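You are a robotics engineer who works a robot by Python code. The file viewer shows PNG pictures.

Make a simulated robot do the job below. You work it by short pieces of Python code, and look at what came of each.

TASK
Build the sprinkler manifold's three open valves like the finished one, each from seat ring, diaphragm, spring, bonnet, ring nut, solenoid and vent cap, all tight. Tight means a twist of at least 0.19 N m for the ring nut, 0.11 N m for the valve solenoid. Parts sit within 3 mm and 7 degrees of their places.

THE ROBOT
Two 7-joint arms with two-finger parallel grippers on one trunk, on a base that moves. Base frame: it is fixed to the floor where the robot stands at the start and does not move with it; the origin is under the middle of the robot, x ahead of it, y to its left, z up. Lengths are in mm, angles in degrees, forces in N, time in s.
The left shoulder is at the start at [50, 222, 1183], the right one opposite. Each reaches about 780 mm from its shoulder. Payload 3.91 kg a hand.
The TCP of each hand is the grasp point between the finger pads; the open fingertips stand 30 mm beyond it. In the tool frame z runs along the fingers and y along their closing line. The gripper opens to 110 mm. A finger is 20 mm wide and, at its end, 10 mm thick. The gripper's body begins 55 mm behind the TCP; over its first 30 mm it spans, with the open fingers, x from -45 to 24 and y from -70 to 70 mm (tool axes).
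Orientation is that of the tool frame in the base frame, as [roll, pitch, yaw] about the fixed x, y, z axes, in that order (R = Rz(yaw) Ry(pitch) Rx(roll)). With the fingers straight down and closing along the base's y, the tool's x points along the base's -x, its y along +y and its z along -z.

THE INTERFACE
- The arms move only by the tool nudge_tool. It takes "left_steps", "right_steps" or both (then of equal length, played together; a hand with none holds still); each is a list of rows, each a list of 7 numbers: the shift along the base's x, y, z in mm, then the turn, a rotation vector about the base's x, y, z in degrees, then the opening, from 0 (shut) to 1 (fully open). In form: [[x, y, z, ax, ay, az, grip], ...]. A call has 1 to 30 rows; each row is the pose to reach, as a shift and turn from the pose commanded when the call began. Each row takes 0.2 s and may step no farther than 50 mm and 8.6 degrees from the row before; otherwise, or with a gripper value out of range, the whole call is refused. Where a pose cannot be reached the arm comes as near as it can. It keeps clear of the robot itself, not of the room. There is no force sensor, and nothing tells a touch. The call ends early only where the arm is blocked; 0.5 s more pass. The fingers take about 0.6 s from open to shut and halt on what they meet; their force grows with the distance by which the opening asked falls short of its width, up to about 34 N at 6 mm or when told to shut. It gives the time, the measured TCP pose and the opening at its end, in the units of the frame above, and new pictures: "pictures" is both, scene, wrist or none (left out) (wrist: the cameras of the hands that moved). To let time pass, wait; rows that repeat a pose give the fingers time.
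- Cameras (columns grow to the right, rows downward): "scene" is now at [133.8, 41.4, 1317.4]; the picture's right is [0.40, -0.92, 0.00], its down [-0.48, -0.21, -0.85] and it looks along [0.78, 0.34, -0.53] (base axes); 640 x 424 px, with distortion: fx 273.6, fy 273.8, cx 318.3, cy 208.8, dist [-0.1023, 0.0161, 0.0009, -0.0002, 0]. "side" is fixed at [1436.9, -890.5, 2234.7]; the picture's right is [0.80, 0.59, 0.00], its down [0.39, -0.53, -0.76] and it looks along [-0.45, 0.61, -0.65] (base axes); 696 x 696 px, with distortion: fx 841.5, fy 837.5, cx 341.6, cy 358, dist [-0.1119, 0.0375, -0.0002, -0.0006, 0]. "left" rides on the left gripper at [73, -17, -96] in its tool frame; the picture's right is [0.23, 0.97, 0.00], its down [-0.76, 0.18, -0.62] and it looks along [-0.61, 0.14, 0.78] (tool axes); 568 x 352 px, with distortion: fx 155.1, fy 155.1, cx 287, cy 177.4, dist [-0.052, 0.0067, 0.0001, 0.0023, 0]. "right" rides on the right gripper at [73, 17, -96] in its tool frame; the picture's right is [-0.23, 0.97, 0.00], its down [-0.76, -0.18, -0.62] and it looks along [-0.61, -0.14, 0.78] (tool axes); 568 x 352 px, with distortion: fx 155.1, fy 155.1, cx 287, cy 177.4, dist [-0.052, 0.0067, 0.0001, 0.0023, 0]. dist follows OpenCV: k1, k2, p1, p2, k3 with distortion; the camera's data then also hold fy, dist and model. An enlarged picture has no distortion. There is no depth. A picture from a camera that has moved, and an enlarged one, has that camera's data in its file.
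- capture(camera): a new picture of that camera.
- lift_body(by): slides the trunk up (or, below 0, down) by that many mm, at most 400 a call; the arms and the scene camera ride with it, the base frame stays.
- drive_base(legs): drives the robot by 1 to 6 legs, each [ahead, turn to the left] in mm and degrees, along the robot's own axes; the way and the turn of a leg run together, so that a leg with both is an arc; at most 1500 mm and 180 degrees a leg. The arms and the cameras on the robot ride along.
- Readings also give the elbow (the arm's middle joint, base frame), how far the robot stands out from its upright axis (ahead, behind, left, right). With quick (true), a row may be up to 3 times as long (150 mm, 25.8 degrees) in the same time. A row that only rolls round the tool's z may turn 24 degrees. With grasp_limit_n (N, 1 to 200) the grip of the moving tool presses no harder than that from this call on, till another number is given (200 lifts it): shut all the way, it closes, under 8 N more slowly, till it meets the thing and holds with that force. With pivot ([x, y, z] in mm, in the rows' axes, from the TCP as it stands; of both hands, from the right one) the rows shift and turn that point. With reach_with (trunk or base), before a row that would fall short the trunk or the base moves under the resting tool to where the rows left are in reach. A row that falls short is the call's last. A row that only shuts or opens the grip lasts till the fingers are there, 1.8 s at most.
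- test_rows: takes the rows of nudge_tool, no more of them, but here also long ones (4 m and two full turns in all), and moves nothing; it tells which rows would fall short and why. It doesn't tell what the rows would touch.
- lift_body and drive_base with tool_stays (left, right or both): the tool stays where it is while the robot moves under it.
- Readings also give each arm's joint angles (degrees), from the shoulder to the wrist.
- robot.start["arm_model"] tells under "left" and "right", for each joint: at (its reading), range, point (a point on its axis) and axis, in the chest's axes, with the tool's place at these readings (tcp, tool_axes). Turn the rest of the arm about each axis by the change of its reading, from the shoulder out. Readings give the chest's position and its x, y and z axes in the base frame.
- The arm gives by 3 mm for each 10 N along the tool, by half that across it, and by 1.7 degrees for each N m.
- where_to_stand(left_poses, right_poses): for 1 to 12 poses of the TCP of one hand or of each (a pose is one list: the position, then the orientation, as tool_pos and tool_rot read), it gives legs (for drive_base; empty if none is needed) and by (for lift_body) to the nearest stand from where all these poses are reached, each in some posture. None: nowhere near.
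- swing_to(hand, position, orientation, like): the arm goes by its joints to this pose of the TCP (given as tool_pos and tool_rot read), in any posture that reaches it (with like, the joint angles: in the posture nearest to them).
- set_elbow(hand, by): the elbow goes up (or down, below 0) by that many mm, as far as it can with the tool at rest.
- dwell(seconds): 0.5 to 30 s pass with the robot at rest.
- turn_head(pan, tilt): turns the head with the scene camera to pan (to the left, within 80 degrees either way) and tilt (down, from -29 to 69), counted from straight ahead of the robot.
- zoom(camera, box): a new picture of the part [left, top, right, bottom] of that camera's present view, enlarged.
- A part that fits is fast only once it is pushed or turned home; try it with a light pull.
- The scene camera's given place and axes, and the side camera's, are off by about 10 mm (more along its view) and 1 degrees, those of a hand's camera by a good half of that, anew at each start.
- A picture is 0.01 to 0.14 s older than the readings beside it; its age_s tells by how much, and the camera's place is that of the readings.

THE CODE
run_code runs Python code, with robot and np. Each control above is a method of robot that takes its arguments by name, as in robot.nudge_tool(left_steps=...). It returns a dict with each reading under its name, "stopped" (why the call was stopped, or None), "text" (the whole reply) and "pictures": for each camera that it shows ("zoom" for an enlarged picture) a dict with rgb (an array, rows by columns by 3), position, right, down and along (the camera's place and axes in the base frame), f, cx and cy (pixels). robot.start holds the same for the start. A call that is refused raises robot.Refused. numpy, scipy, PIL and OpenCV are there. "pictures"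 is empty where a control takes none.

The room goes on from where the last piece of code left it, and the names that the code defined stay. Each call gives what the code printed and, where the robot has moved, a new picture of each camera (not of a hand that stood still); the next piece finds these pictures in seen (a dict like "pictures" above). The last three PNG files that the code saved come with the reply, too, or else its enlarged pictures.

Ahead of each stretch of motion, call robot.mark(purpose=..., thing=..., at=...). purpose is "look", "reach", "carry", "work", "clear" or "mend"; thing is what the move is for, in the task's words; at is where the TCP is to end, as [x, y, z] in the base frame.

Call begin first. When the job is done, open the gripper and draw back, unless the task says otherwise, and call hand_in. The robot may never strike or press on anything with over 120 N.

Request:
begin()

```text
The code runs in /workdir/runs/start0.
clock: 0.0
left_tool_pos: [342.1, 214.5, 1299.4]
left_tool_rot: [-180.0, 0.0, -180.0]
left_finger_gap: 109.8
left_joint angles: [141.0, 45.6, -96.5, 95.7, -49.4, 115.2, -122.6]
left_elbow: [192.6, 424.4, 1354.1]
right_tool_pos: [400.8, -44.6, 1284.8]
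right_tool_rot: [179.9, 0.0, -180.0]
right_finger_gap: 110.0
right_joint angles: [123.6, 14.7, -80.4, 74.6, 119.0, -114.2, 69.0]
right_elbow: [290.4, -279.8, 1348.6]
trunk travel left (down, up): [-425.0, 57.0]
robot x, y, heading: [-0.5, -4.3, -0.1]
stands out: [446.0, 293.0, 486.0, 345.0]
chest position: [0.3, -0.4, 1183.1]
chest axes: [[1.0, 0.0, 0.0], [0.0, 1.0, 0.0], [0.0, 0.0, 1.0]]
head pan, tilt: [23.8, 31.8]
at 0 s; pictures: scene, right, left, side
```

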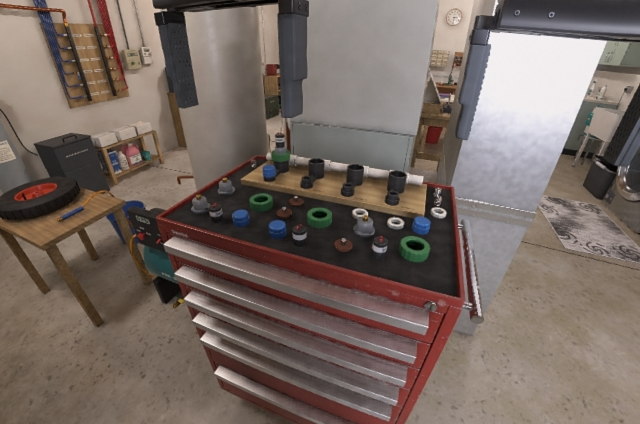

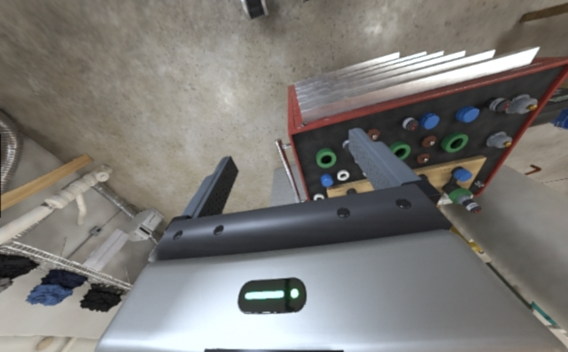

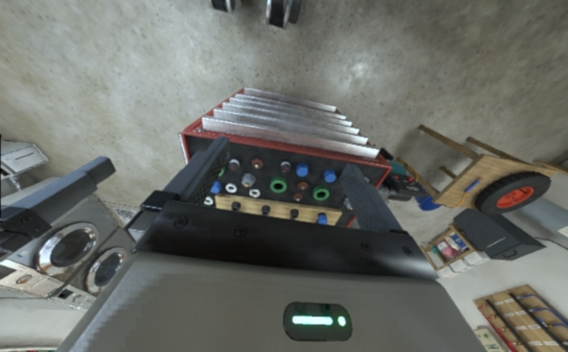

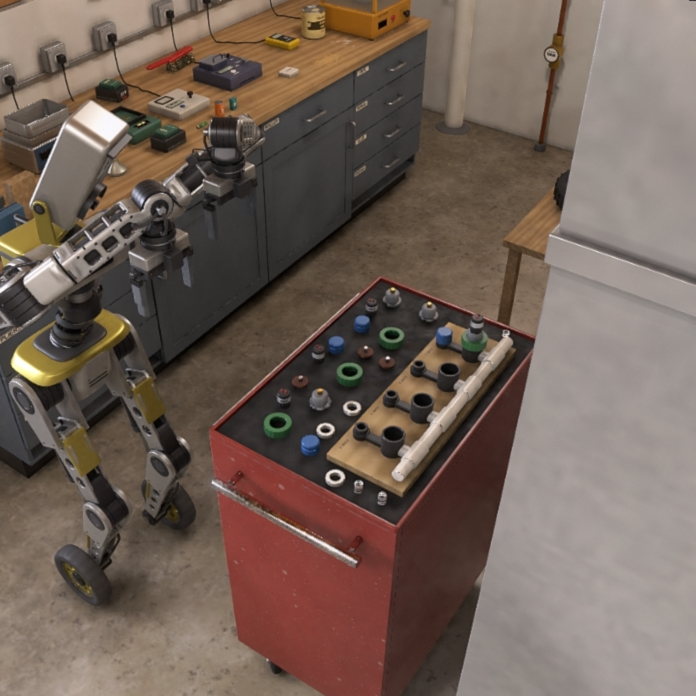

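```python
import numpy as np, json
from PIL import Image
print(robot.start.keys())
for k,v in robot.start.items():
    if k not in('pictures','text'): print(k,v)
for c,p in robot.start['pictures'].items():
    print(c,{k:(v if k!='rgb' else v.shape) for k,v in p.items()})
r=robot.zoom(camera='side',box=[230,260,550,540])
print({k:(v if k!='rgb' else v.shape) for k,v in r['pictures']['zoom'].items()})
r=robot.zoom(camera='scene',box=[160,120,320,260])
r=robot.zoom(camera='scene',box=[300,140,460,280])
```

```text
dict_keys(['stopped', 'text', 'clock', 'left_tool_pos', 'left_tool_rot', 'left_finger_gap', 'left_joint angles', 'left_elbow', 'right_tool_pos', 'right_tool_rot', 'right_finger_gap', 'right_joint angles', 'right_elbow', 'trunk travel left (down, up)', 'robot x, y, heading', 'stands out', 'chest position', 'chest axes', 'head pan, tilt', 'pictures', 'arm_model'])
stopped None
clock 0.0
left_tool_pos [342.1, 214.5, 1299.4]
left_tool_rot [-180.0, 0.0, -180.0]
left_finger_gap 109.8
left_joint angles [141.0, 45.6, -96.5, 95.7, -49.4, 115.2, -122.6]
left_elbow [192.6, 424.4, 1354.1]
right_tool_pos [400.8, -44.6, 1284.8]
right_tool_rot [179.9, 0.0, -180.0]
right_finger_gap 110.0
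right_joint angles [123.6, 14.7, -80.4, 74.6, 119.0, -114.2, 69.0]
right_elbow [290.4, -279.8, 1348.6]
trunk travel left (down, up) [-425.0, 57.0]
robot x, y, heading [-0.5, -4.3, -0.1]
stands out [446.0, 293.0, 486.0, 345.0]
chest position [0.3, -0.4, 1183.1]
chest axes [[1.0, 0.0, 0.0], [0.0, 1.0, 0.0], [0.0, 0.0, 1.0]]
head pan, tilt [23.8, 31.8]
arm_model {'left': {'at': [141.05, 45.62, -96.46, 95.68, -49.41, 115.16, -122.62], 'range': [[-66.0, 170.0], [-23.0, 147.0], [-147.0, 147.0], [2.0, 144.0], [-164.0, 164.0], [-115.0, 115.0], [-172.0, 172.0]], 'point': [[50.0, 157.8, 0.0], [50.0, 222.2, 0.0], [89.3, 286.1, 48.6], [191.5, 421.1, 171.5], [246.3, 363.7, 222.5], [341.9, 214.4, 305.7], [341.9, 214.4, 250.7]], 'axis': [[0.0, -1.0, 0.0], [-0.7776, 0.0, 0.6287], [-0.4397, -0.7148, -0.5439], [0.7221, 0.0787, -0.6873], [-0.4879, 0.7623, -0.4253], [0.8423, 0.5391, 0.0], [0.0, 0.0001, 1.0]], 'slides': [False, False, False, False, False, False, False], 'tcp': [341.9, 214.3, 115.7], 'tool_axes': [[-1.0, 0.0, 0.0], [0.0, 1.0, -0.0001], [0.0, -0.0001, -1.0]]}, 'right': {'at': [123.59, 14.73, -80.43, 74.56, 118.98, -114.18, 69.0], 'range': [[-66.0, 170.0], [-23.0, 147.0], [-147.0, 147.0], [2.0, 144.0], [-164.0, 164.0], [-115.0, 115.0], [-172.0, 172.0]], 'point': [[50.0, -157.8, 0.0], [50.0, -222.2, 0.0], [121.9, -244.9, 47.8], [292.1, -278.8, 164.8], [337.2, -210.4, 211.4], [401.2, -43.6, 291.6], [401.2, -43.6, 236.6]], 'axis': [[0.0, -1.0, 0.0], [0.5533, 0.0, -0.833], [0.8056, -0.2543, 0.5351], [-0.5808, -0.1608, 0.798], [0.3272, 0.8515, 0.4097], [0.9335, -0.3586, -0.0001], [-0.0001, 0.0001, -1.0]], 'slides': [False, False, False, False, False, False, False], 'tcp': [401.2, -43.6, 101.6], 'tool_axes': [[-1.0, 0.0002, 0.0001], [0.0002, 1.0, 0.0001], [-0.0001, 0.0001, -1.0]]}}
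scene {'position': array([ 133.8,   41.4, 1317.4]), 'right': array([ 0.4033, -0.9151,  0.    ]), 'down': array([-0.4818, -0.2124, -0.8501]), 'along': array([ 0.7779,  0.3428, -0.5266]), 'f': 273.6, 'cx': 318.3, 'cy': 208.8, 'fy': 273.8, 'dist': array([-0.1023,  0.0161,  0.0009, -0.0002,  0.    ]), 'model': 'radial', 'age_s': 0.034, 'rgb': (424, 640, 3)}
right {'position': array([ 328.1,  -26.9, 1379.5]), 'right': array([ 2.278e-01,  9.737e-01, -8.000e-04]), 'down': array([ 0.7617, -0.1777,  0.6231]), 'along': array([ 0.6066, -0.1427, -0.7821]), 'f': 155.1, 'cx': 287.0, 'cy': 177.4, 'fy': 155.1, 'dist': array([-0.052 ,  0.0067,  0.0001,  0.0023,  0.    ]), 'model': 'radial', 'age_s': 0.03, 'rgb': (352, 568, 3)}
left {'position': array([ 269.9,  197.4, 1395.2]), 'right': array([-0.2275,  0.9737,  0.    ]), 'down': array([0.7618, 0.178 , 0.6229]), 'along': array([ 0.6066,  0.1417, -0.7823]), 'f': 155.1, 'cx': 287.0, 'cy': 177.4, 'fy': 155.1, 'dist': array([-0.052 ,  0.0067,  0.0001,  0.0023,  0.    ]), 'model': 'radial', 'age_s': 0.043, 'rgb': (352, 568, 3)}
side {'position': array([1436.9, -890.5, 2234.7]), 'right': array([0.8043, 0.5943, 0.    ]), 'down': array([ 0.3879, -0.525 , -0.7576]), 'along': array([-0.4502,  0.6093, -0.6527]), 'f': 841.5, 'cx': 341.6, 'cy': 358.0, 'fy': 837.5, 'dist': array([-0.1119,  0.0375, -0.0002, -0.0006,  0.    ]), 'model': 'radial', 'age_s': 0.096, 'rgb': (696, 696, 3)}
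{'position': array([1436.9, -890.5, 2234.7]), 'right': array([0.8043, 0.5943, 0.    ]), 'down': array([ 0.3879, -0.525 , -0.7576]), 'along': array([-0.4502,  0.6093, -0.6527]), 'f': 1810.8, 'cx': 241.7, 'cy': 255.5, 'age_s': 0.096, 'rgb': (696, 696, 3)}
at 0 s; pictures: 002_zoom.png, 003_zoom.png, 004_zoom.png
```

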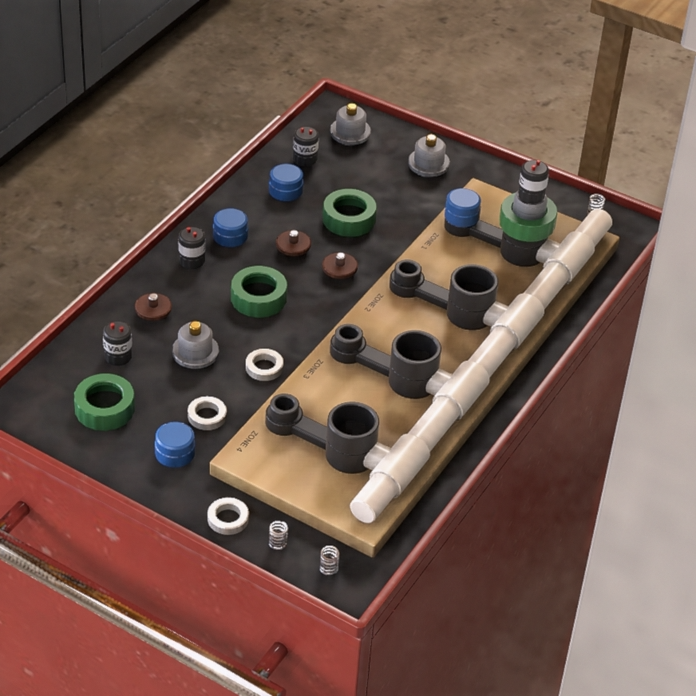

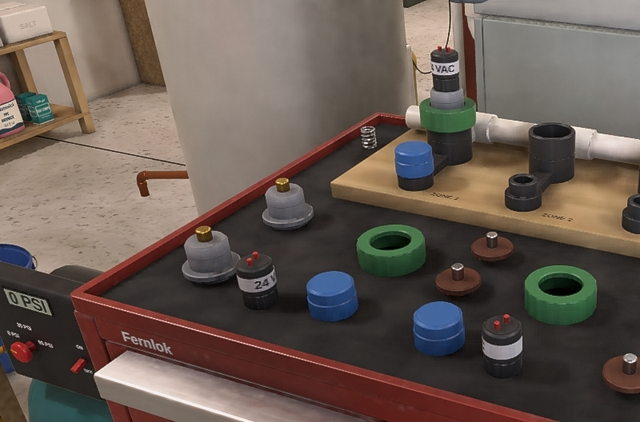

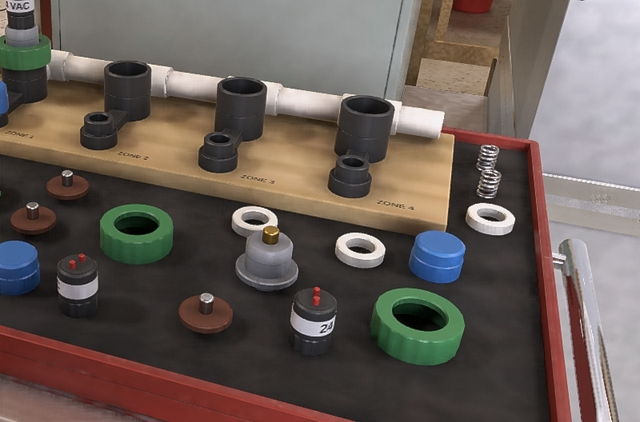

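```python
import cv2, os
def Z(cam,box):
    r=robot.zoom(camera=cam,box=box); return r['pictures']['zoom']
def save(p,name): Image.fromarray(np.asarray(p['rgb']).astype(np.uint8)).save(name)
a=Z('side',[420,300,520,400]); save(a,'a.png')
b=Z('scene',[245,125,325,195]); save(b,'b.png')
c=Z('side',[320,400,430,510]); save(c,'c.png')
print({k:(v if k!='rgb' else v.shape) for k,v in b.items()})
```

```text
{'position': array([ 133.8,   41.4, 1317.4]), 'right': array([ 0.4033, -0.9151,  0.    ]), 'down': array([-0.4818, -0.2124, -0.8501]), 'along': array([ 0.7779,  0.3428, -0.5266]), 'f': 1617.4, 'cx': 520.4, 'cy': 503.7, 'age_s': 0.034, 'rgb': (422, 640, 3)}
at 0 s; pictures: a.png, b.png, c.png
```

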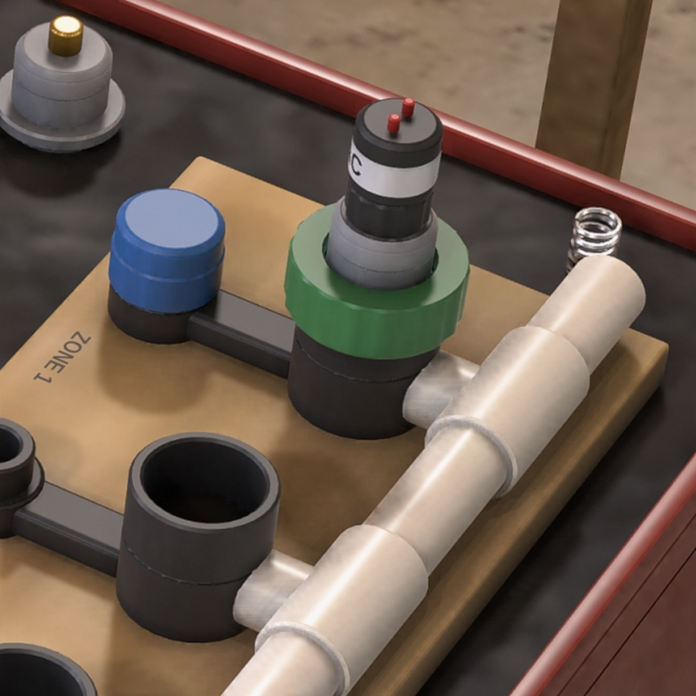

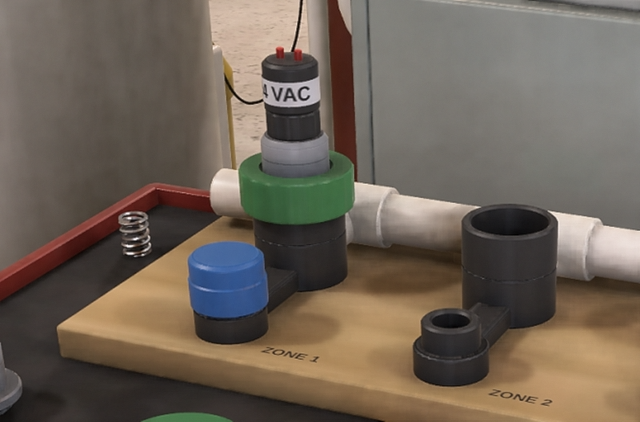

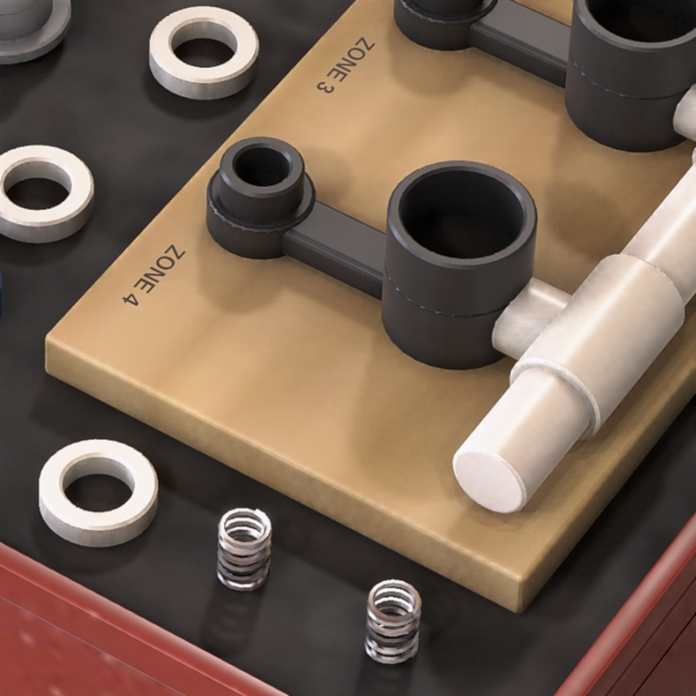

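```python
def ray(p,u,v):
    f=p['f']; fy=p.get('fy',f)
    if 'dist' in p and p['dist'] is not None:
        K=np.array([[f,0,p['cx']],[0,fy,p['cy']],[0,0,1.]])
        x,y=cv2.undistortPointsIter(np.array([[[u,v]]],float),K,np.array(p['dist'],float),None,None,(3,50,1e-9))[0,0]
    else:
        x,y=(u-p['cx'])/f,(v-p['cy'])/fy
    d=x*np.array(p['right'])+y*np.array(p['down'])+np.array(p['along'])
    return np.array(p['position'],float),d/np.linalg.norm(d)
def proj(p,X):
    X=np.atleast_2d(X)-p['position']
    z=X@p['along']; x=X@p['right']/z; y=X@p['down']/z
    if 'dist' in p and p['dist'] is not None:
        k1,k2,p1,p2,k3=p['dist']; r2=x*x+y*y; s=1+k1*r2+k2*r2**2+k3*r2**3
        x,y=x*s+2*p1*x*y+p2*(r2+2*x*x), y*s+p1*(r2+2*y*y)+2*p2*x*y
    return np.stack([p['cx']+p['f']*x,p['cy']+p.get('fy',p['f'])*y],-1)
def tri(obs):
    A=np.zeros((3,3));b=np.zeros(3);R=[]
    for p,u,v in obs:
        o,d=ray(p,u,v);M=np.eye(3)-np.outer(d,d);A+=M;b+=M@o;R.append((o,M))
    X=np.linalg.solve(A,b)
    return X,[round(float(np.linalg.norm(M@(X-o))),1) for o,M in R]
def onz(p,u,v,z):
    o,d=ray(p,u,v); return o+d*(z-o[2])/d[2]
np.set_printoptions(precision=1,suppress=True,linewidth=160)
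S1=Z('side',[230,260,550,540]); C1=Z('scene',[160,120,320,260]); C2=Z('scene',[300,140,460,280])
pts={'z2top':[(S1,473,279),(C1,552,130),(C2,127,67)],
'z3top':[(S1,415,345),(C2,241,85)],
'z4top':[(S1,353,418),(C2,366,104)],
'z4vent':[(S1,285,403),(C2,352,162)],
'z2vent':[(S1,408,269),(C1,523,179)],
'bonA':[(S1,352,106),(C1,204,229)],
'bonB':[(S1,431,138),(C1,283,181)],
'bonC':[(S1,195,326),(C2,271,230)],
'diaC':[(S1,153,297),(C2,206,297)],
'boardc1':[(S1,211,466),(C2,447,222)],
'boardc2':[(S1,472,179),(C1,332,183)],
'seat3':[(S1,228,512),(C2,490,213)],
'cart1':[(S1,326,81),(C1,72,293)],
}
for k,o in pts.items(): print(k,*tri(o))
```

```text
z2top [ 811.2  346.8 1021.8] [3.2, 2.1, 1.1]
z3top [ 815.2  231.8 1021.6] [2.2, 2.2]
z4top [ 820.5  116.2 1020.5] [1.6, 1.6]
z4vent [746.4 111.8 999.1] [1.7, 1.7]
z2vent [ 737.7  343.7 1000.6] [2.1, 2.1]
bonA [ 537.4  538.3 1006.1] [3.4, 3.4]
bonB [ 640.4  544.3 1003.3] [3.1, 3.1]
bonC [ 613.3  144.6 1001.9] [1.0, 1.0]
diaC [540.8 167.7 985.4] [0.8, 0.8]
boardc1 [723.6  27.1 972.8] [0.7, 0.7]
boardc2 [699.8 538.8 976.1] [2.9, 2.9]
seat3 [766.4  -4.2 965. ] [0.1, 0.1]
cart1 [457.2 605.4 971.8] [1.3, 1.3]
at 0 s; pictures: 008_zoom.png, 009_zoom.png, 010_zoom.png
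```

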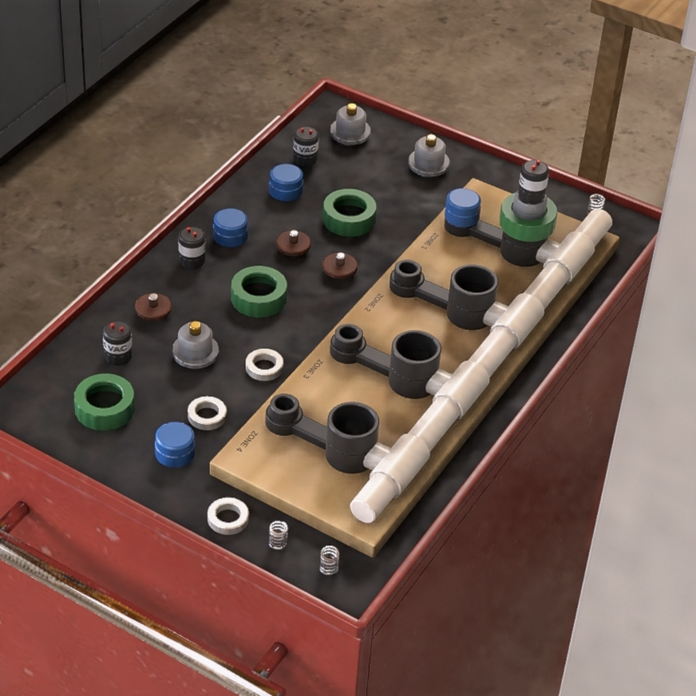

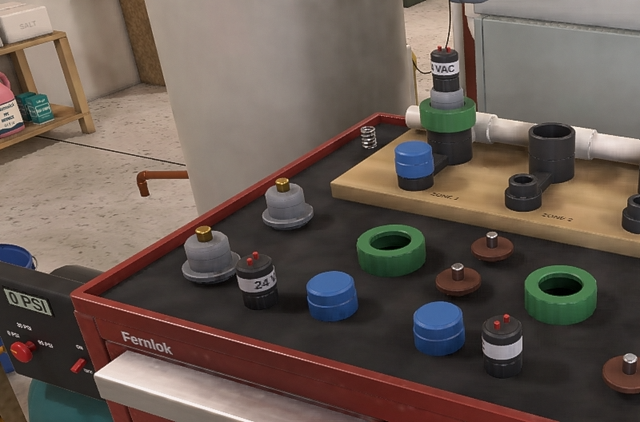

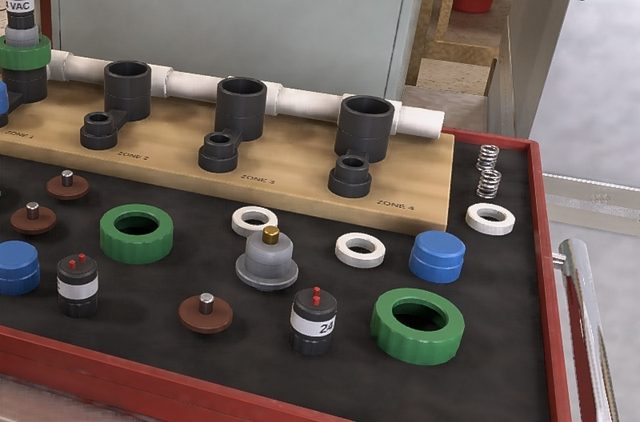

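```python
a=Z('side',[0,280,340,620]); save(a,'a.png')
b=Z('left',[170,0,400,160]); save(b,'b.png')
c=Z('scene',[140,220,480,424]); save(c,'c.png')
print(robot.where_to_stand(left_poses=[[811,347,1030,180,0,180],[815,232,1030,180,0,180],[537,538,970,180,0,180],[830,560,970,180,0,180]],right_poses=[[820,116,1030,180,0,180],[815,232,1030,180,0,180],[540,60,970,180,0,180],[860,0,970,180,0,180]]))
```

```text
{'stopped': None, 'text': 'legs: None\nby: None', 'legs': None, 'by': None, 'pictures': {}}
at 0 s; pictures: scene, side, a.png, b.png, c.png
```

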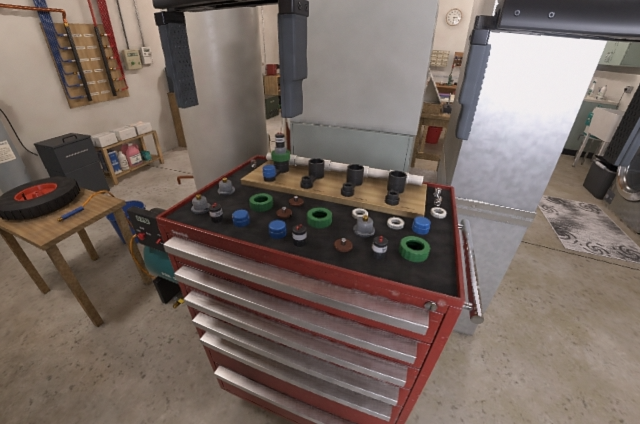

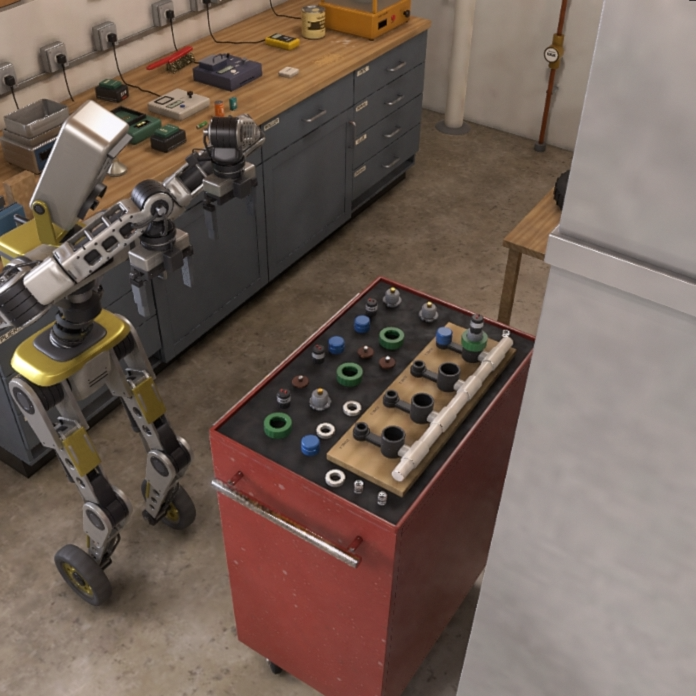

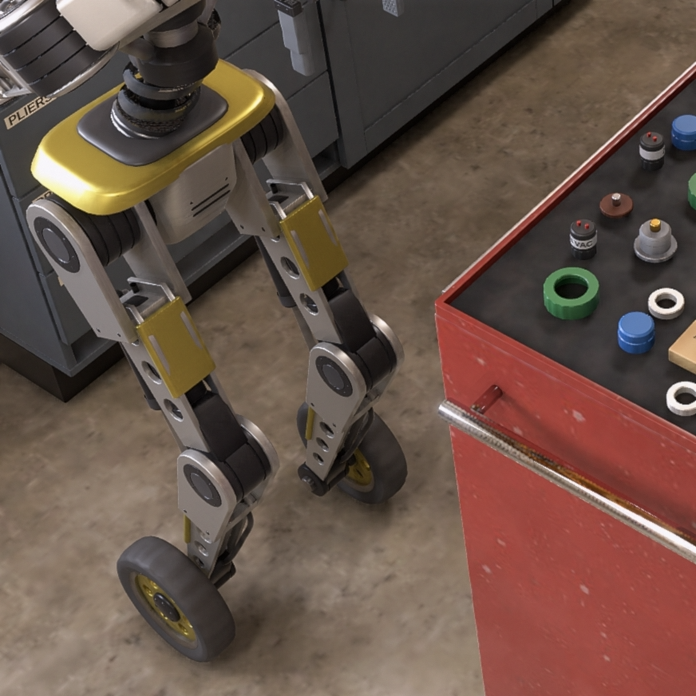

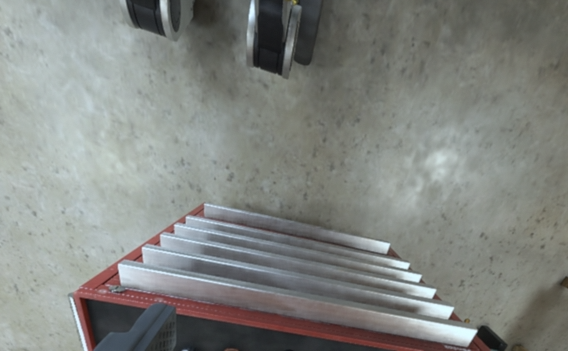

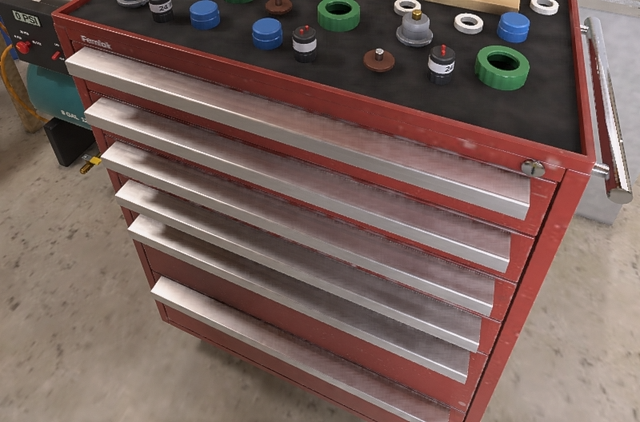

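```python
def ony(p,u,v,y):
    o,d=ray(p,u,v); return o+d*(y-o[1])/d[1]
for y in (-170,-200,-230): print('knee',ony(a,203,483,y),'knee front',ony(a,236,497,y),'hub',ony(a,163,604,y-30),'hip',ony(a,57,247,y))
for uv in [(250,70),(290,77),(130,27),(175,41)]:
    print([onz(b,*uv,z) for z in (350,400,450)])
# cart corners
print('cart FR',tri([(a,437,303),(c,593,160)]))
print('handle ends',tri([(b,118,263),(c,528,206)]),tri([(b,477,329),(c,67,60)]))
print(tri([(b,205,204),(c,440,422)]),tri([(b,390,243),(c,153,291)]))
print('cart corners',[onz(S1,*uv,970) for uv in [(326,81),(360,628),(662,212)]])
from scipy.spatial.transform import Rotation as Rot
AM=robot.start['arm_model']
def fk(hand,q,full=False):
    m=AM[hand]; R=np.eye(3); t=np.zeros(3); P=[];A=[]
    for i in range(7):
        ax=np.array(m['axis'][i]);ax/=np.linalg.norm(ax); p=np.array(m['point'][i])
        P.append(R@p+t);A.append(R@ax)
        Ri=Rot.from_rotvec(ax*np.radians(q[i]-m['at'][i])).as_matrix()
        t=t+R@(p-Ri@p); R=R@Ri
    tcp=R@np.array(m['tcp'])+t; Rt=R@np.array(m['tool_axes']).T
    return (tcp,Rt,np.array(P),np.array(A)) if full else (tcp,Rt)
for h in('left','right'):
    print(h,fk(h,np.zeros(7),True))
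```

```text
knee [ 102.6 -170.   494. ] knee front [ 172.3 -170.   518.3] hub [ -59.6 -200.   118. ] hip [ -68.5 -170.   821.8]
knee [ 158.2 -200.   566.5] knee front [ 225.  -200.   589.7] hub [   5.5 -230.   210. ] hip [  -5.8 -200.   880.6]
knee [ 213.7 -230.   639. ] knee front [ 277.6 -230.   661.2] hub [  70.5 -260.   301.9] hip [  56.9 -230.   939.4]
[array([163.7,  71.1, 350. ]), array([168.8,  77.2, 400. ]), array([173.8,  83.2, 450. ])]
[array([153.5, 167. , 350. ]), array([159.1, 168.4, 400. ]), array([164.6, 169.9, 450. ])]
[array([ 157.5, -202.1,  350. ]), array([ 162.9, -183. ,  400. ]), array([ 168.3, -163.9,  450. ])]
[array([ 156.3, -103.4,  350. ]), array([161.8, -89. , 400. ]), array([167.2, -74.6, 450. ])]
cart FR (array([483.5, -60.2, 971.1]), [1.9, 1.9])
handle ends (array([468.3, -22.1, 909.2]), [6.6, 6.6]) (array([444.4, 579.2, 908.7]), [5.4, 5.4])
(array([459.1,  -7.5, 358.2]), [12.6, 12.6]) (array([447.3, 588.2, 288. ]), [11.3, 11.3])
cart corners [array([454.8, 609.5, 970. ]), array([939.7, -45.7, 970. ]), array([893.1, 624.1, 970. ])]
left (array([  50. ,  222.2, -775.7]), array([[-1.,  0.,  0.],
       [ 0.,  1.,  0.],
       [-0.,  0., -1.]]), array([[  50. ,  157.8,    0. ],
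       [  50. ,  222.2,    0. ],
       [  50. ,  222.2,  -89.4],
       [  69.9,  222.3, -297.7],
       [  49.9,  222.3, -389.8],
       [  50. ,  222.2, -585.7],
       [  50. ,  222.2, -640.7]]), array([[ 0., -1.,  0.],
       [ 1.,  0., -0.],
       [ 0., -0.,  1.],
       [-0., -1., -0.],
       [ 0.,  0.,  1.],
       [-0., -1.,  0.],
       [-0., -0.,  1.]]))
right (array([  49.9, -222.1, -775.5]), array([[-1.,  0., -0.],
       [ 0.,  1.,  0.],
       [ 0.,  0., -1.]]), array([[  50. , -157.8,    0. ],
       [  50. , -222.2,    0. ],
       [  50. , -222.2,  -89.3],
       [  70.1, -222.2, -297.6],
       [  50. , -222.2, -389.7],
       [  49.9, -222.1, -585.5],
       [  49.9, -222.1, -640.5]]), array([[ 0., -1.,  0.],
       [-1.,  0., -0.],
       [ 0., -0., -1.],
       [-0., -1.,  0.],
       [-0., -0., -1.],
       [-0., -1., -0.],
       [-0.,  0., -1.]]))
at 0 s; pictures: none, as the robot has not moved
```

```python
st0={}
st0['s1']=Z('side',[255,350,371,466]); save(st0['s1'],'a.png')
st0['c1']=Z('scene',[330,200,437,271]); save(st0['c1'],'b.png')
st0['c2']=Z('scene',[350,160,457,231]); save(st0['c2'],'c.png')
```

```text
at 0 s; pictures: a.png, b.png, c.png
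```

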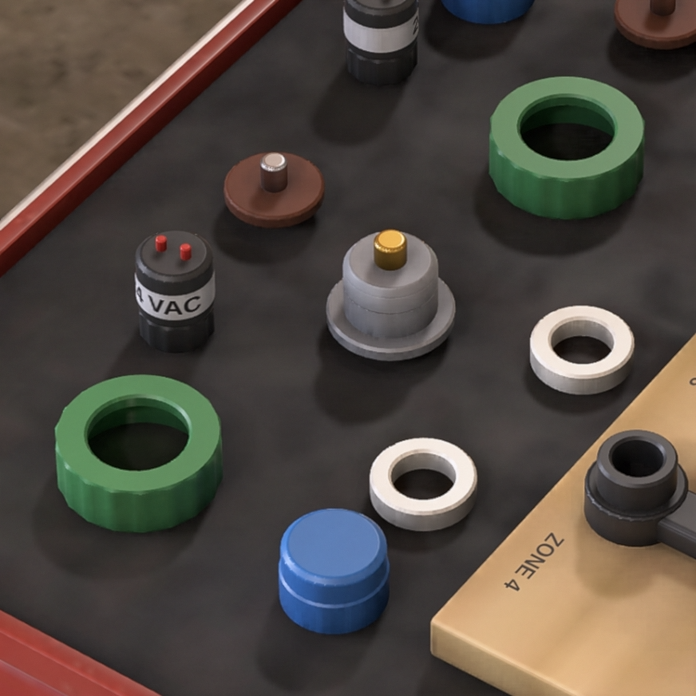

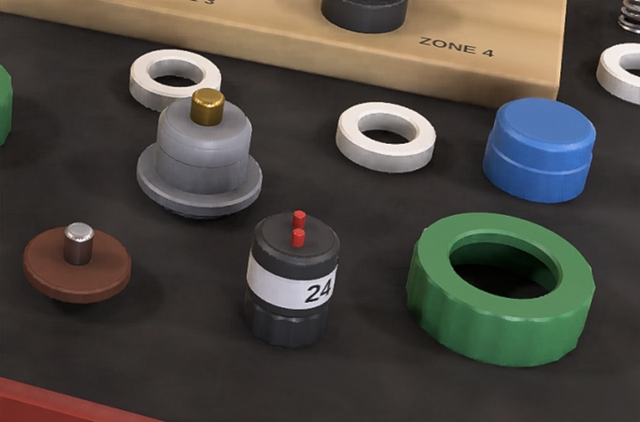

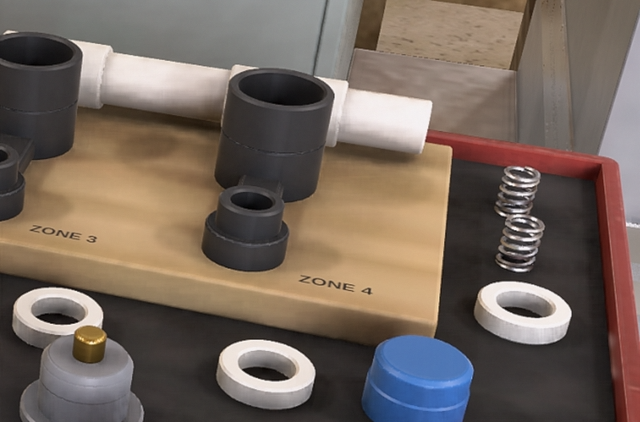

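```python
pts.update({
'solA':[(S1,306,133),(C1,255,262)],'solB':[(S1,191,236),(C1,502,323)],'solC':[(S1,117,330),(C2,316,298)],
'capA':[(S1,286,174),(C1,332,281)],'capB':[(S1,230,219),(C1,438,312)],'capC':[(S1,175,435),(C2,438,242)],
'nutA':[(S1,349,204),(C1,391,238)],'nutB':[(S1,259,283),(C1,560,281)],'nutC':[(S1,104,393),(C2,418,309)],
'diaA':[(S1,294,234),(C1,457,266)],'diaB':[(S1,340,256),(C1,492,234)],
'seat1':[(S1,264,361),(C2,254,216)],'seat2':[(S1,207,409),(C2,359,244)],
'spr1':[(S1,597,199),(C1,368,129)],'spr2':[(S1,278,526),(C2,490,174)],'spr3':[(S1,330,551),(C2,488,149)],
'cap0':[(S1,463,198),(C1,413,148)],'sol0':[(S1,535,167),(C1,445,53)],'z3vent':[(S1,349,334),(C2,221,139)]})
P0={}
for k,o in sorted(pts.items()): P0[k],e=tri(o); print(k,P0[k],e)
from scipy.optimize import least_squares
def Rdown(yaw): # yaw relative to standard (tool x toward -x)
    return Rot.from_euler('xyz',[180,0,180+yaw],degrees=True).as_matrix()
def ik(hand,pos,R,q0,w=0.02):
    rng=np.array(AM[hand]['range'])
    def f(q):
        p,Rt=fk(hand,q); return np.r_[p-pos,200*Rot.from_matrix(Rt@R.T).as_rotvec(),w*(q-q0)]
    s=least_squares(f,np.clip(q0,rng[:,0]+1,rng[:,1]-1),bounds=(rng[:,0],rng[:,1]))
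    return s.x,np.linalg.norm(s.fun[:6])
for X0,Y0 in[(280,255)]:
  for k,p in P0.items():
    out=[]
    for h,s in(('left',1),('right',-1)):
        sh=np.array([X0+50-s*222*0.042,Y0+s*222,1233]); w=p+[0,0,190+25]
        out.append(round(np.linalg.norm(w-sh)))
    print(k,out)
```

```text
boardc1 [723.6  27.1 972.8] [0.7, 0.7]
boardc2 [699.8 538.8 976.1] [2.9, 2.9]
bonA [ 537.4  538.3 1006.1] [3.4, 3.4]
bonB [ 640.4  544.3 1003.3] [3.1, 3.1]
bonC [ 613.3  144.6 1001.9] [1.0, 1.0]
cap0 [ 731.9  460.1 1015.1] [3.2, 3.2]
capA [535.6 410.6 988.4] [2.3, 2.3]
capB [531.7 312.3 988.4] [1.2, 1.2]
capC [677.1  31.3 981.8] [0.2, 0.2]
cart1 [457.2 605.4 971.8] [1.3, 1.3]
diaA [599.3 336.  984.3] [1.8, 1.8]
diaB [658.9 335.7 983.7] [2.0, 2.0]
diaC [540.8 167.7 985.4] [0.8, 0.8]
nutA [618.4 412.9 983.6] [2.6, 2.6]
nutB [614.4 251.6 982.7] [1.5, 1.5]
nutC [587.4  34.6 982.6] [0.8, 0.8]
seat1 [678.1 173.4 968.6] [0.7, 0.7]
seat2 [672.3  87.1 967.9] [0.2, 0.2]
seat3 [766.4  -4.2 965. ] [0.1, 0.1]
sol0 [ 808.3  464.2 1088.1] [4.6, 4.6]
solA [ 520.1  470.8 1000.6] [3.4, 3.4]
solB [ 523.6  254.8 1000. ] [0.6, 0.6]
solC [551.9  97.3 998.6] [0.4, 0.4]
spr1 [830.1 587.6 978.2] [3.0, 3.0]
spr2 [818.2   1.4 975. ] [0.8, 0.8]
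spr3 [871.9   5.9 973.4] [1.3, 1.3]
z2top [ 811.2  346.8 1021.8] [3.2, 2.1, 1.1]
z2vent [ 737.7  343.7 1000.6] [2.1, 2.1]
z3top [ 815.2  231.8 1021.6] [2.2, 2.2]
z3vent [742.7 226.3 999.7] [2.4, 2.4]
z4top [ 820.5  116.2 1020.5] [1.6, 1.6]
z4vent [746.4 111.8 999.1] [1.7, 1.7]
boardc1 [606, 387]
boardc2 [386, 623]
bonA [226, 543]
bonB [327, 594]
bonC [443, 296]
cap0 [412, 580]
capA [227, 427]
capB [269, 340]
capC [572, 340]
cart1 [193, 586]
diaA [314, 401]
diaB [368, 442]
diaC [381, 245]
nutA [306, 473]
nutB [372, 353]
nutC [518, 251]
seat1 [472, 370]
seat2 [527, 341]
seat3 [658, 432]
sol0 [493, 641]
solA [200, 474]
solB [301, 289]
solC [445, 223]
spr1 [523, 742]
spr2 [690, 482]
spr3 [727, 535]
z2top [508, 567]
z2vent [438, 505]
z3top [552, 516]
z3vent [491, 448]
z4top [616, 488]
z4vent [561, 415]
at 0 s; pictures: none, as the robot has not moved
```

```python
q=np.zeros(7);q[3]=144
_,_,Pj,_=fk('left',q,True); print('min wrist dist',np.linalg.norm(Pj[5]-Pj[1]))
for e in (2,10,20,30,40):
    q[3]=e;_,_,Pj,_=fk('left',q,True); print(e,np.linalg.norm(Pj[5]-Pj[1]))
def sim(legs,x=-0.5,y=-4.3,h=-0.1,knee=175):
    worst=1e9
    for d,t in legs:
        for i in range(50):
            hm=np.radians(h+t/100); x+=d/50*np.cos(hm); y+=d/50*np.sin(hm); h+=t/50
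            for fx,fy in[(knee,175),(knee,-175),(40,-235),(40,235)]:
                c,s=np.cos(np.radians(h)),np.sin(np.radians(h))
                X,Y=x+c*fx-s*fy,y+s*fx+c*fy
                worst=min(worst,462-0.042*Y-X)
    return x,y,h,worst
def f(v): return np.array(sim([[40,75],[v[0],0],[110,-72.5],[v[1],0]])[:2])-[285,240]
v=least_squares(f,[100,100]).x; print(v,sim([[40,75],[v[0],0],[110,-72.5]]),sim([[40,75],[v[0],0],[110,-72.5],[v[1],0]],knee=110))
sd=robot.start['pictures']['side']
print('bench front',[onz(sd,*uv,0) for uv in[(160,365),(420,180),(30,475)]])
print('furnace',[onz(sd,*uv,0) for uv in[(470,640),(480,600)]])
```

```text
min wrist dist 219.07878590915493
2 586.2813466021319
10 586.9204173089287
20 583.7002432569301
30 576.0389792860998
40 563.9949818883879
[157.3 134.8] (np.float64(150.3199858114418), np.float64(234.3552349435852), 2.3999999999999346, np.float64(105.77360344784063)) (np.float64(284.999999999997), np.float64(239.99999999999474), 2.3999999999999346, np.float64(56.807709770283))
bench front [array([-669.9,  723.5,    0. ]), array([-647.6, 2649.2,    0. ]), array([-614.2,   23.3,    0. ])]
furnace [array([964.3, 388.6,   0. ]), array([918.9, 527.1,   0. ])]
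at 0 s; pictures: none, as the robot has not moved
```

```python
def show(r,keys=('clock','stopped','left_tool_pos','left_tool_rot','left_finger_gap','left_joint angles','right_tool_pos','right_tool_rot','right_finger_gap','right_joint angles','robot x, y, heading','chest position','trunk travel left (down, up)')):
    for k in keys:
        if k in r: print(k,r[k])
robot.mark(purpose='reach',thing='sprinkler manifold',at=[610,475,1350])
r=robot.lift_body(by=50); show(r)
r=robot.drive_base(legs=[[40,75],[157,0],[110,-72.5]]); print(r['text'])
```

```text
clock 1.2
stopped None
left_tool_pos [341.6, 214.5, 1349.2]
left_tool_rot [-180.0, 0.0, -180.0]
left_finger_gap 109.8
left_joint angles [141.1, 45.7, -96.6, 95.7, -49.4, 115.1, -122.7]
right_tool_pos [402.2, -44.2, 1333.5]
right_tool_rot [179.9, 0.0, -180.0]
right_finger_gap 110.0
right_joint angles [123.6, 14.8, -80.5, 74.6, 119.0, -114.1, 69.0]
robot x, y, heading [-0.5, -4.3, -0.1]
chest position [-0.2, 0.5, 1232.7]
trunk travel left (down, up) [-475.0, 7.0]
clock: 9.3
left_tool_pos: [460.8, 481.5, 1348.7]
left_tool_rot: [179.9, 0.0, -174.5]
left_finger_gap: 109.8
left_joint angles: [141.0, 45.5, -96.4, 95.6, -49.4, 115.2, -122.6]
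left_elbow: [292.2, 676.0, 1403.0]
right_tool_pos: [542.9, 229.8, 1334.2]
right_tool_rot: [180.0, -0.1, -174.7]
right_finger_gap: 110.0
right_joint angles: [123.5, 14.7, -80.4, 74.5, 118.9, -114.2, 69.0]
right_elbow: [456.3, -14.1, 1398.5]
trunk travel left (down, up): [-475.0, 7.0]
robot x, y, heading: [138.7, 235.0, 5.1]
stands out: [447.0, 293.0, 486.0, 345.0]
chest position: [139.3, 234.7, 1232.1]
chest axes: [[0.9956, 0.0941, -0.0001], [-0.0941, 0.9956, 0.0001], [0.0001, -0.0001, 1.0]]
head pan, tilt: [23.8, 31.8]
at 9 s; pictures: scene, right, left, side
```

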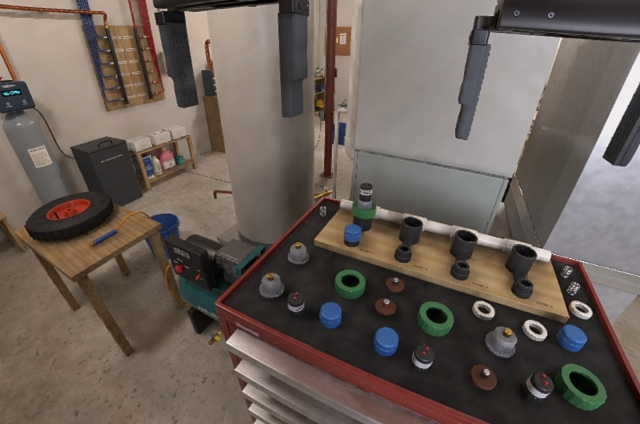

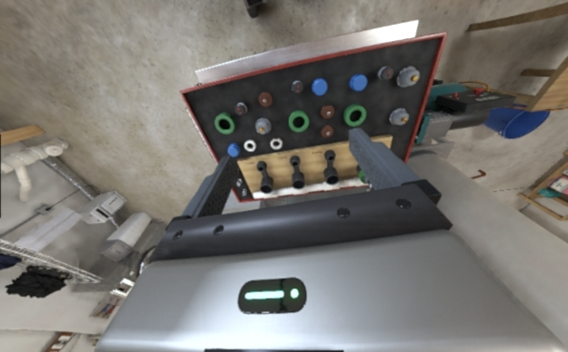

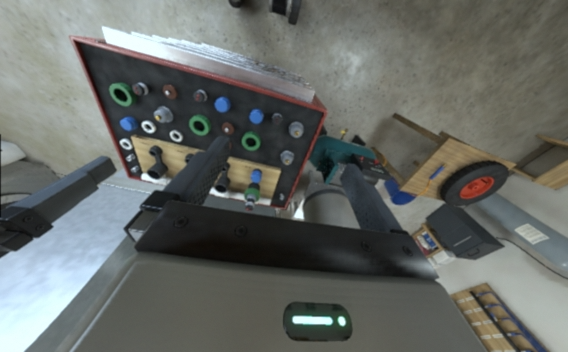

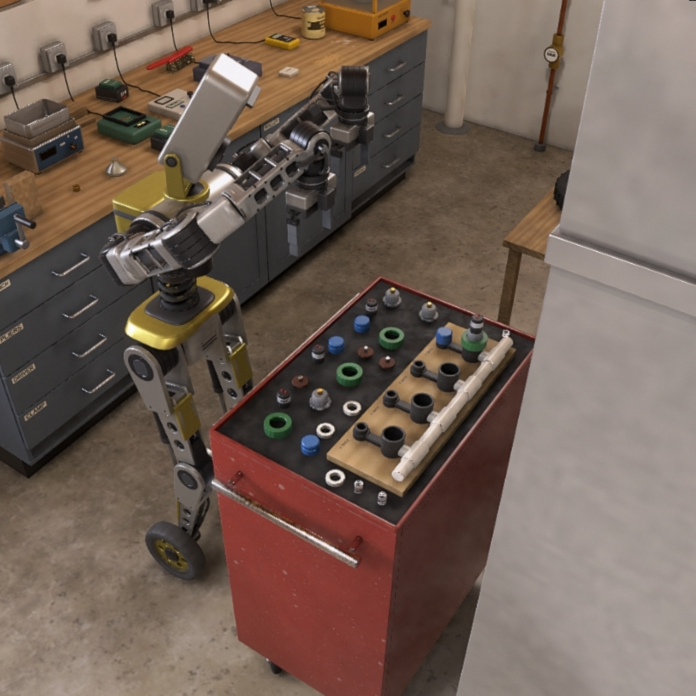

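```python
DB=[]  # stored pictures with the readings
def keep(tag,cam,box,rd):
    p=Z(cam,box) if box is not None else robot.capture(camera=cam)['pictures'][cam]
    p=dict(p); p['tag']=tag;p['cam']=cam;p['rd']={k:v for k,v in rd.items() if k not in('pictures','text','arm_model')}
    DB.append(p); return p
rd1=r
for i,bx in enumerate([[70,30,200,130],[110,100,240,200],[190,80,320,180]]): keep('p1L%d'%i,'left',bx,rd1)
for i,bx in enumerate([[180,70,310,170],[220,120,350,220],[310,40,440,140]]): keep('p1R%d'%i,'right',bx,rd1)
for i,bx in enumerate([[250,230,410,340],[310,170,470,280],[440,210,600,320],[460,300,620,410],[350,270,510,380]]): keep('p1S%d'%i,'scene',bx,rd1)
a=Z('side',[100,300,330,600]); save(a,'a.png')
save(DB[1],'b.png'); save(DB[4],'c.png')
```

```text
at 9 s; pictures: a.png, b.png, c.png
```

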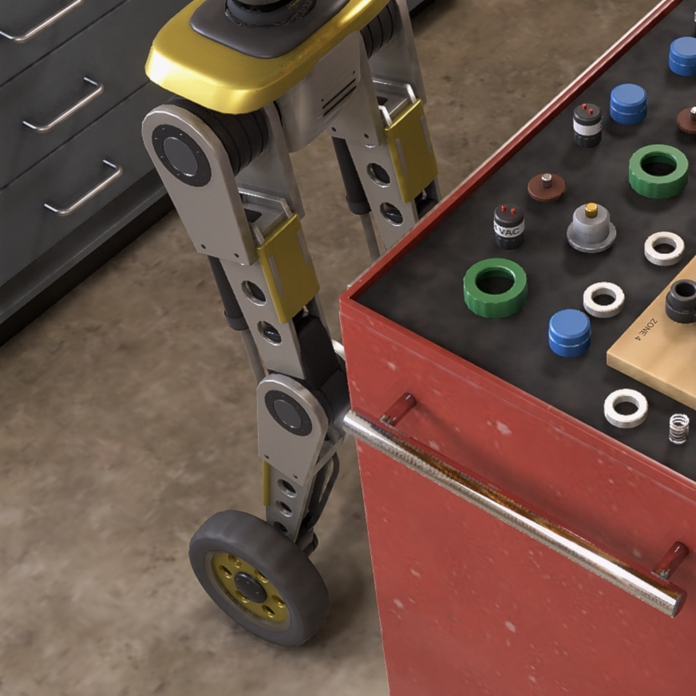

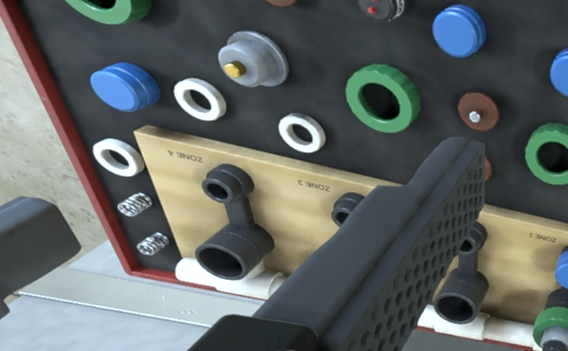

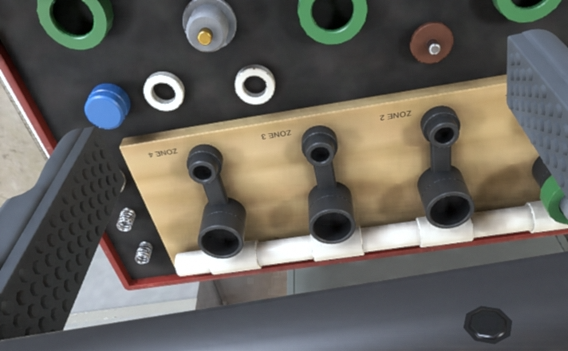

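```python
def onplane(p,u,v,p0,n):
    o,d=ray(p,u,v); return o+d*((np.array(p0)-o)@n)/(d@n)
h=np.radians(5.3); ex=np.array([np.cos(h),np.sin(h),0]); ey=np.array([-np.sin(h),np.cos(h),0]); b0=np.array([139,235,0])
for yy in(-165,-175,-185):
    print(yy,[ ( round(float((X-b0)@ex)),round(X[2])) for X in [onplane(a,*uv,b0+yy*ey,ey) for uv in[(288,411),(326,425),(181,156)]]])
```

```text
-165 [(47, 496), (106, 506), (-46, 859)]
-175 [(58, 512), (116, 522), (-34, 872)]
-185 [(68, 528), (126, 538), (-23, 885)]
at 9 s; pictures: none, as the robot has not moved
```

```python
robot.mark(purpose='reach',thing='sprinkler manifold',at=[610,475,1350])
r=robot.drive_base(legs=[[140,-2.7]]); show(r)
r=robot.turn_head(pan=0,tilt=54); print(r['text']); rd2=r
print({k:v for k,v in r['pictures']['scene'].items() if k!='rgb'})
```

```text
clock 13.2
stopped stopped in leg 1: the robot was blocked; the commanded pose is now the measured one
left_tool_pos [459.6, 481.9, 1349.6]
left_tool_rot [179.9, 0.0, -174.4]
left_finger_gap 109.8
left_joint angles [141.0, 45.5, -96.5, 95.6, -49.4, 115.2, -122.7]
right_tool_pos [544.3, 230.3, 1334.0]
right_tool_rot [180.0, -0.1, -174.7]
right_finger_gap 110.0
right_joint angles [123.5, 14.7, -80.4, 74.5, 118.9, -114.2, 69.0]
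robot x, y, heading [138.4, 235.3, 5.2]
chest position [139.0, 235.0, 1232.1]
trunk travel left (down, up) [-475.0, 7.0]
clock: 14.4
left_tool_pos: [459.3, 482.0, 1349.6]
left_tool_rot: [179.9, 0.0, -174.4]
left_finger_gap: 109.8
left_joint angles: [141.0, 45.5, -96.4, 95.6, -49.4, 115.2, -122.6]
left_elbow: [291.4, 675.7, 1403.0]
right_tool_pos: [544.0, 230.5, 1334.0]
right_tool_rot: [180.0, -0.1, -174.6]
right_finger_gap: 110.0
right_joint angles: [123.5, 14.7, -80.4, 74.5, 118.9, -114.2, 69.0]
right_elbow: [454.6, -12.9, 1397.9]
trunk travel left (down, up): [-475.0, 7.0]
robot x, y, heading: [138.2, 235.3, 5.2]
stands out: [447.0, 293.0, 486.0, 345.0]
chest position: [138.8, 235.1, 1232.1]
chest axes: [[0.9954, 0.0953, -0.0001], [-0.0953, 0.9954, 0.0], [0.0001, 0.0, 1.0]]
head pan, tilt: [0.0, 53.9]
{'position': array([ 261.1,  247.9, 1331.3]), 'right': array([ 0.1, -1. ,  0. ]), 'down': array([-0.8, -0.1, -0.6]), 'along': array([ 0.6,  0.1, -0.8]), 'f': 273.6, 'cx': 318.3, 'cy': 208.8, 'fy': 273.8, 'dist': array([-0.1,  0. ,  0. , -0. ,  0. ]), 'model': 'radial', 'age_s': 0.042}
at 14 s; pictures: scene, side
```

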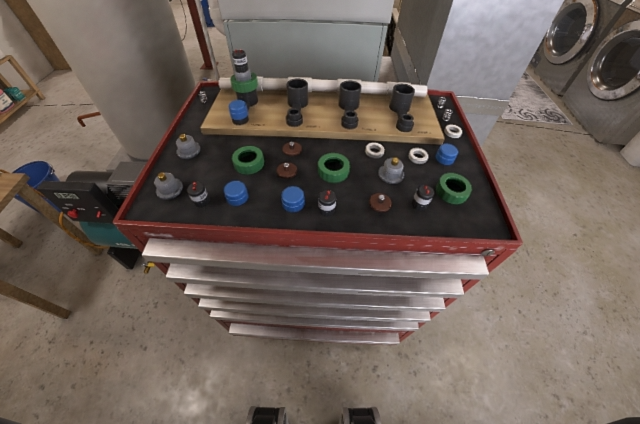

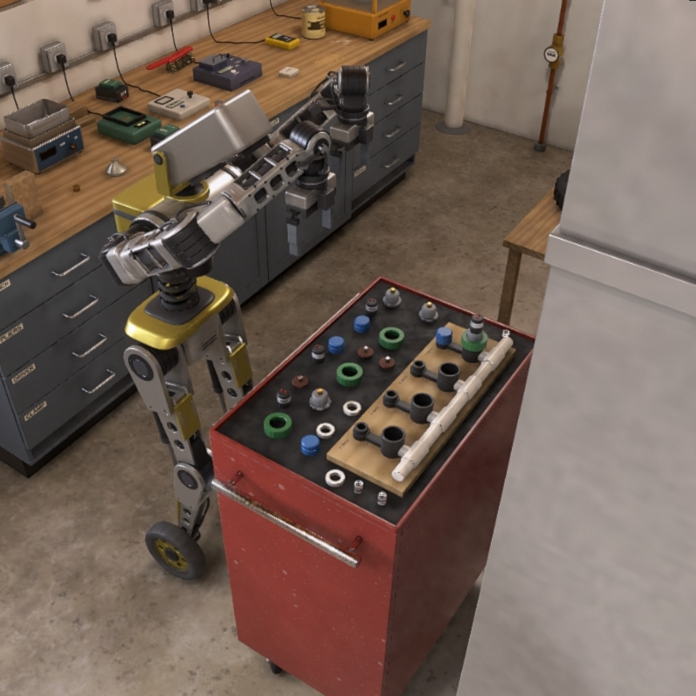

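```python
for L,R in [([[811,347,1060,180,0,180]],None),(None,[[820,116,1060,180,0,180]]),([[811,347,1060,180,0,180]],[[820,116,1060,180,0,180]]),([[811,347,1060,180,0,180],[815,232,1060,180,0,180],[830,588,990,180,0,180]],[[820,116,1060,180,0,180],[872,6,990,180,0,180]])]:
    kw={}
    if L: kw['left_poses']=L
    if R: kw['right_poses']=R
    print(robot.where_to_stand(**kw)['text'])
a=Z('side',[60,30,420,390]); save(a,'a.png')
b=Z('scene',[180,280,460,424]); save(b,'b.png')
c=robot.capture(camera='left')['pictures']['left']; save(c,'c.png')
```

```text
legs: [[0.0, -90.0], [-75.0, 0.0], [0.0, 30.0]]
by: 0.0
legs: [[0.0, -90.0], [-75.0, 0.0], [0.0, 150.0]]
by: 0.0
legs: None
by: None
legs: None
by: None
at 14 s; pictures: scene, side, a.png, b.png, c.png
```

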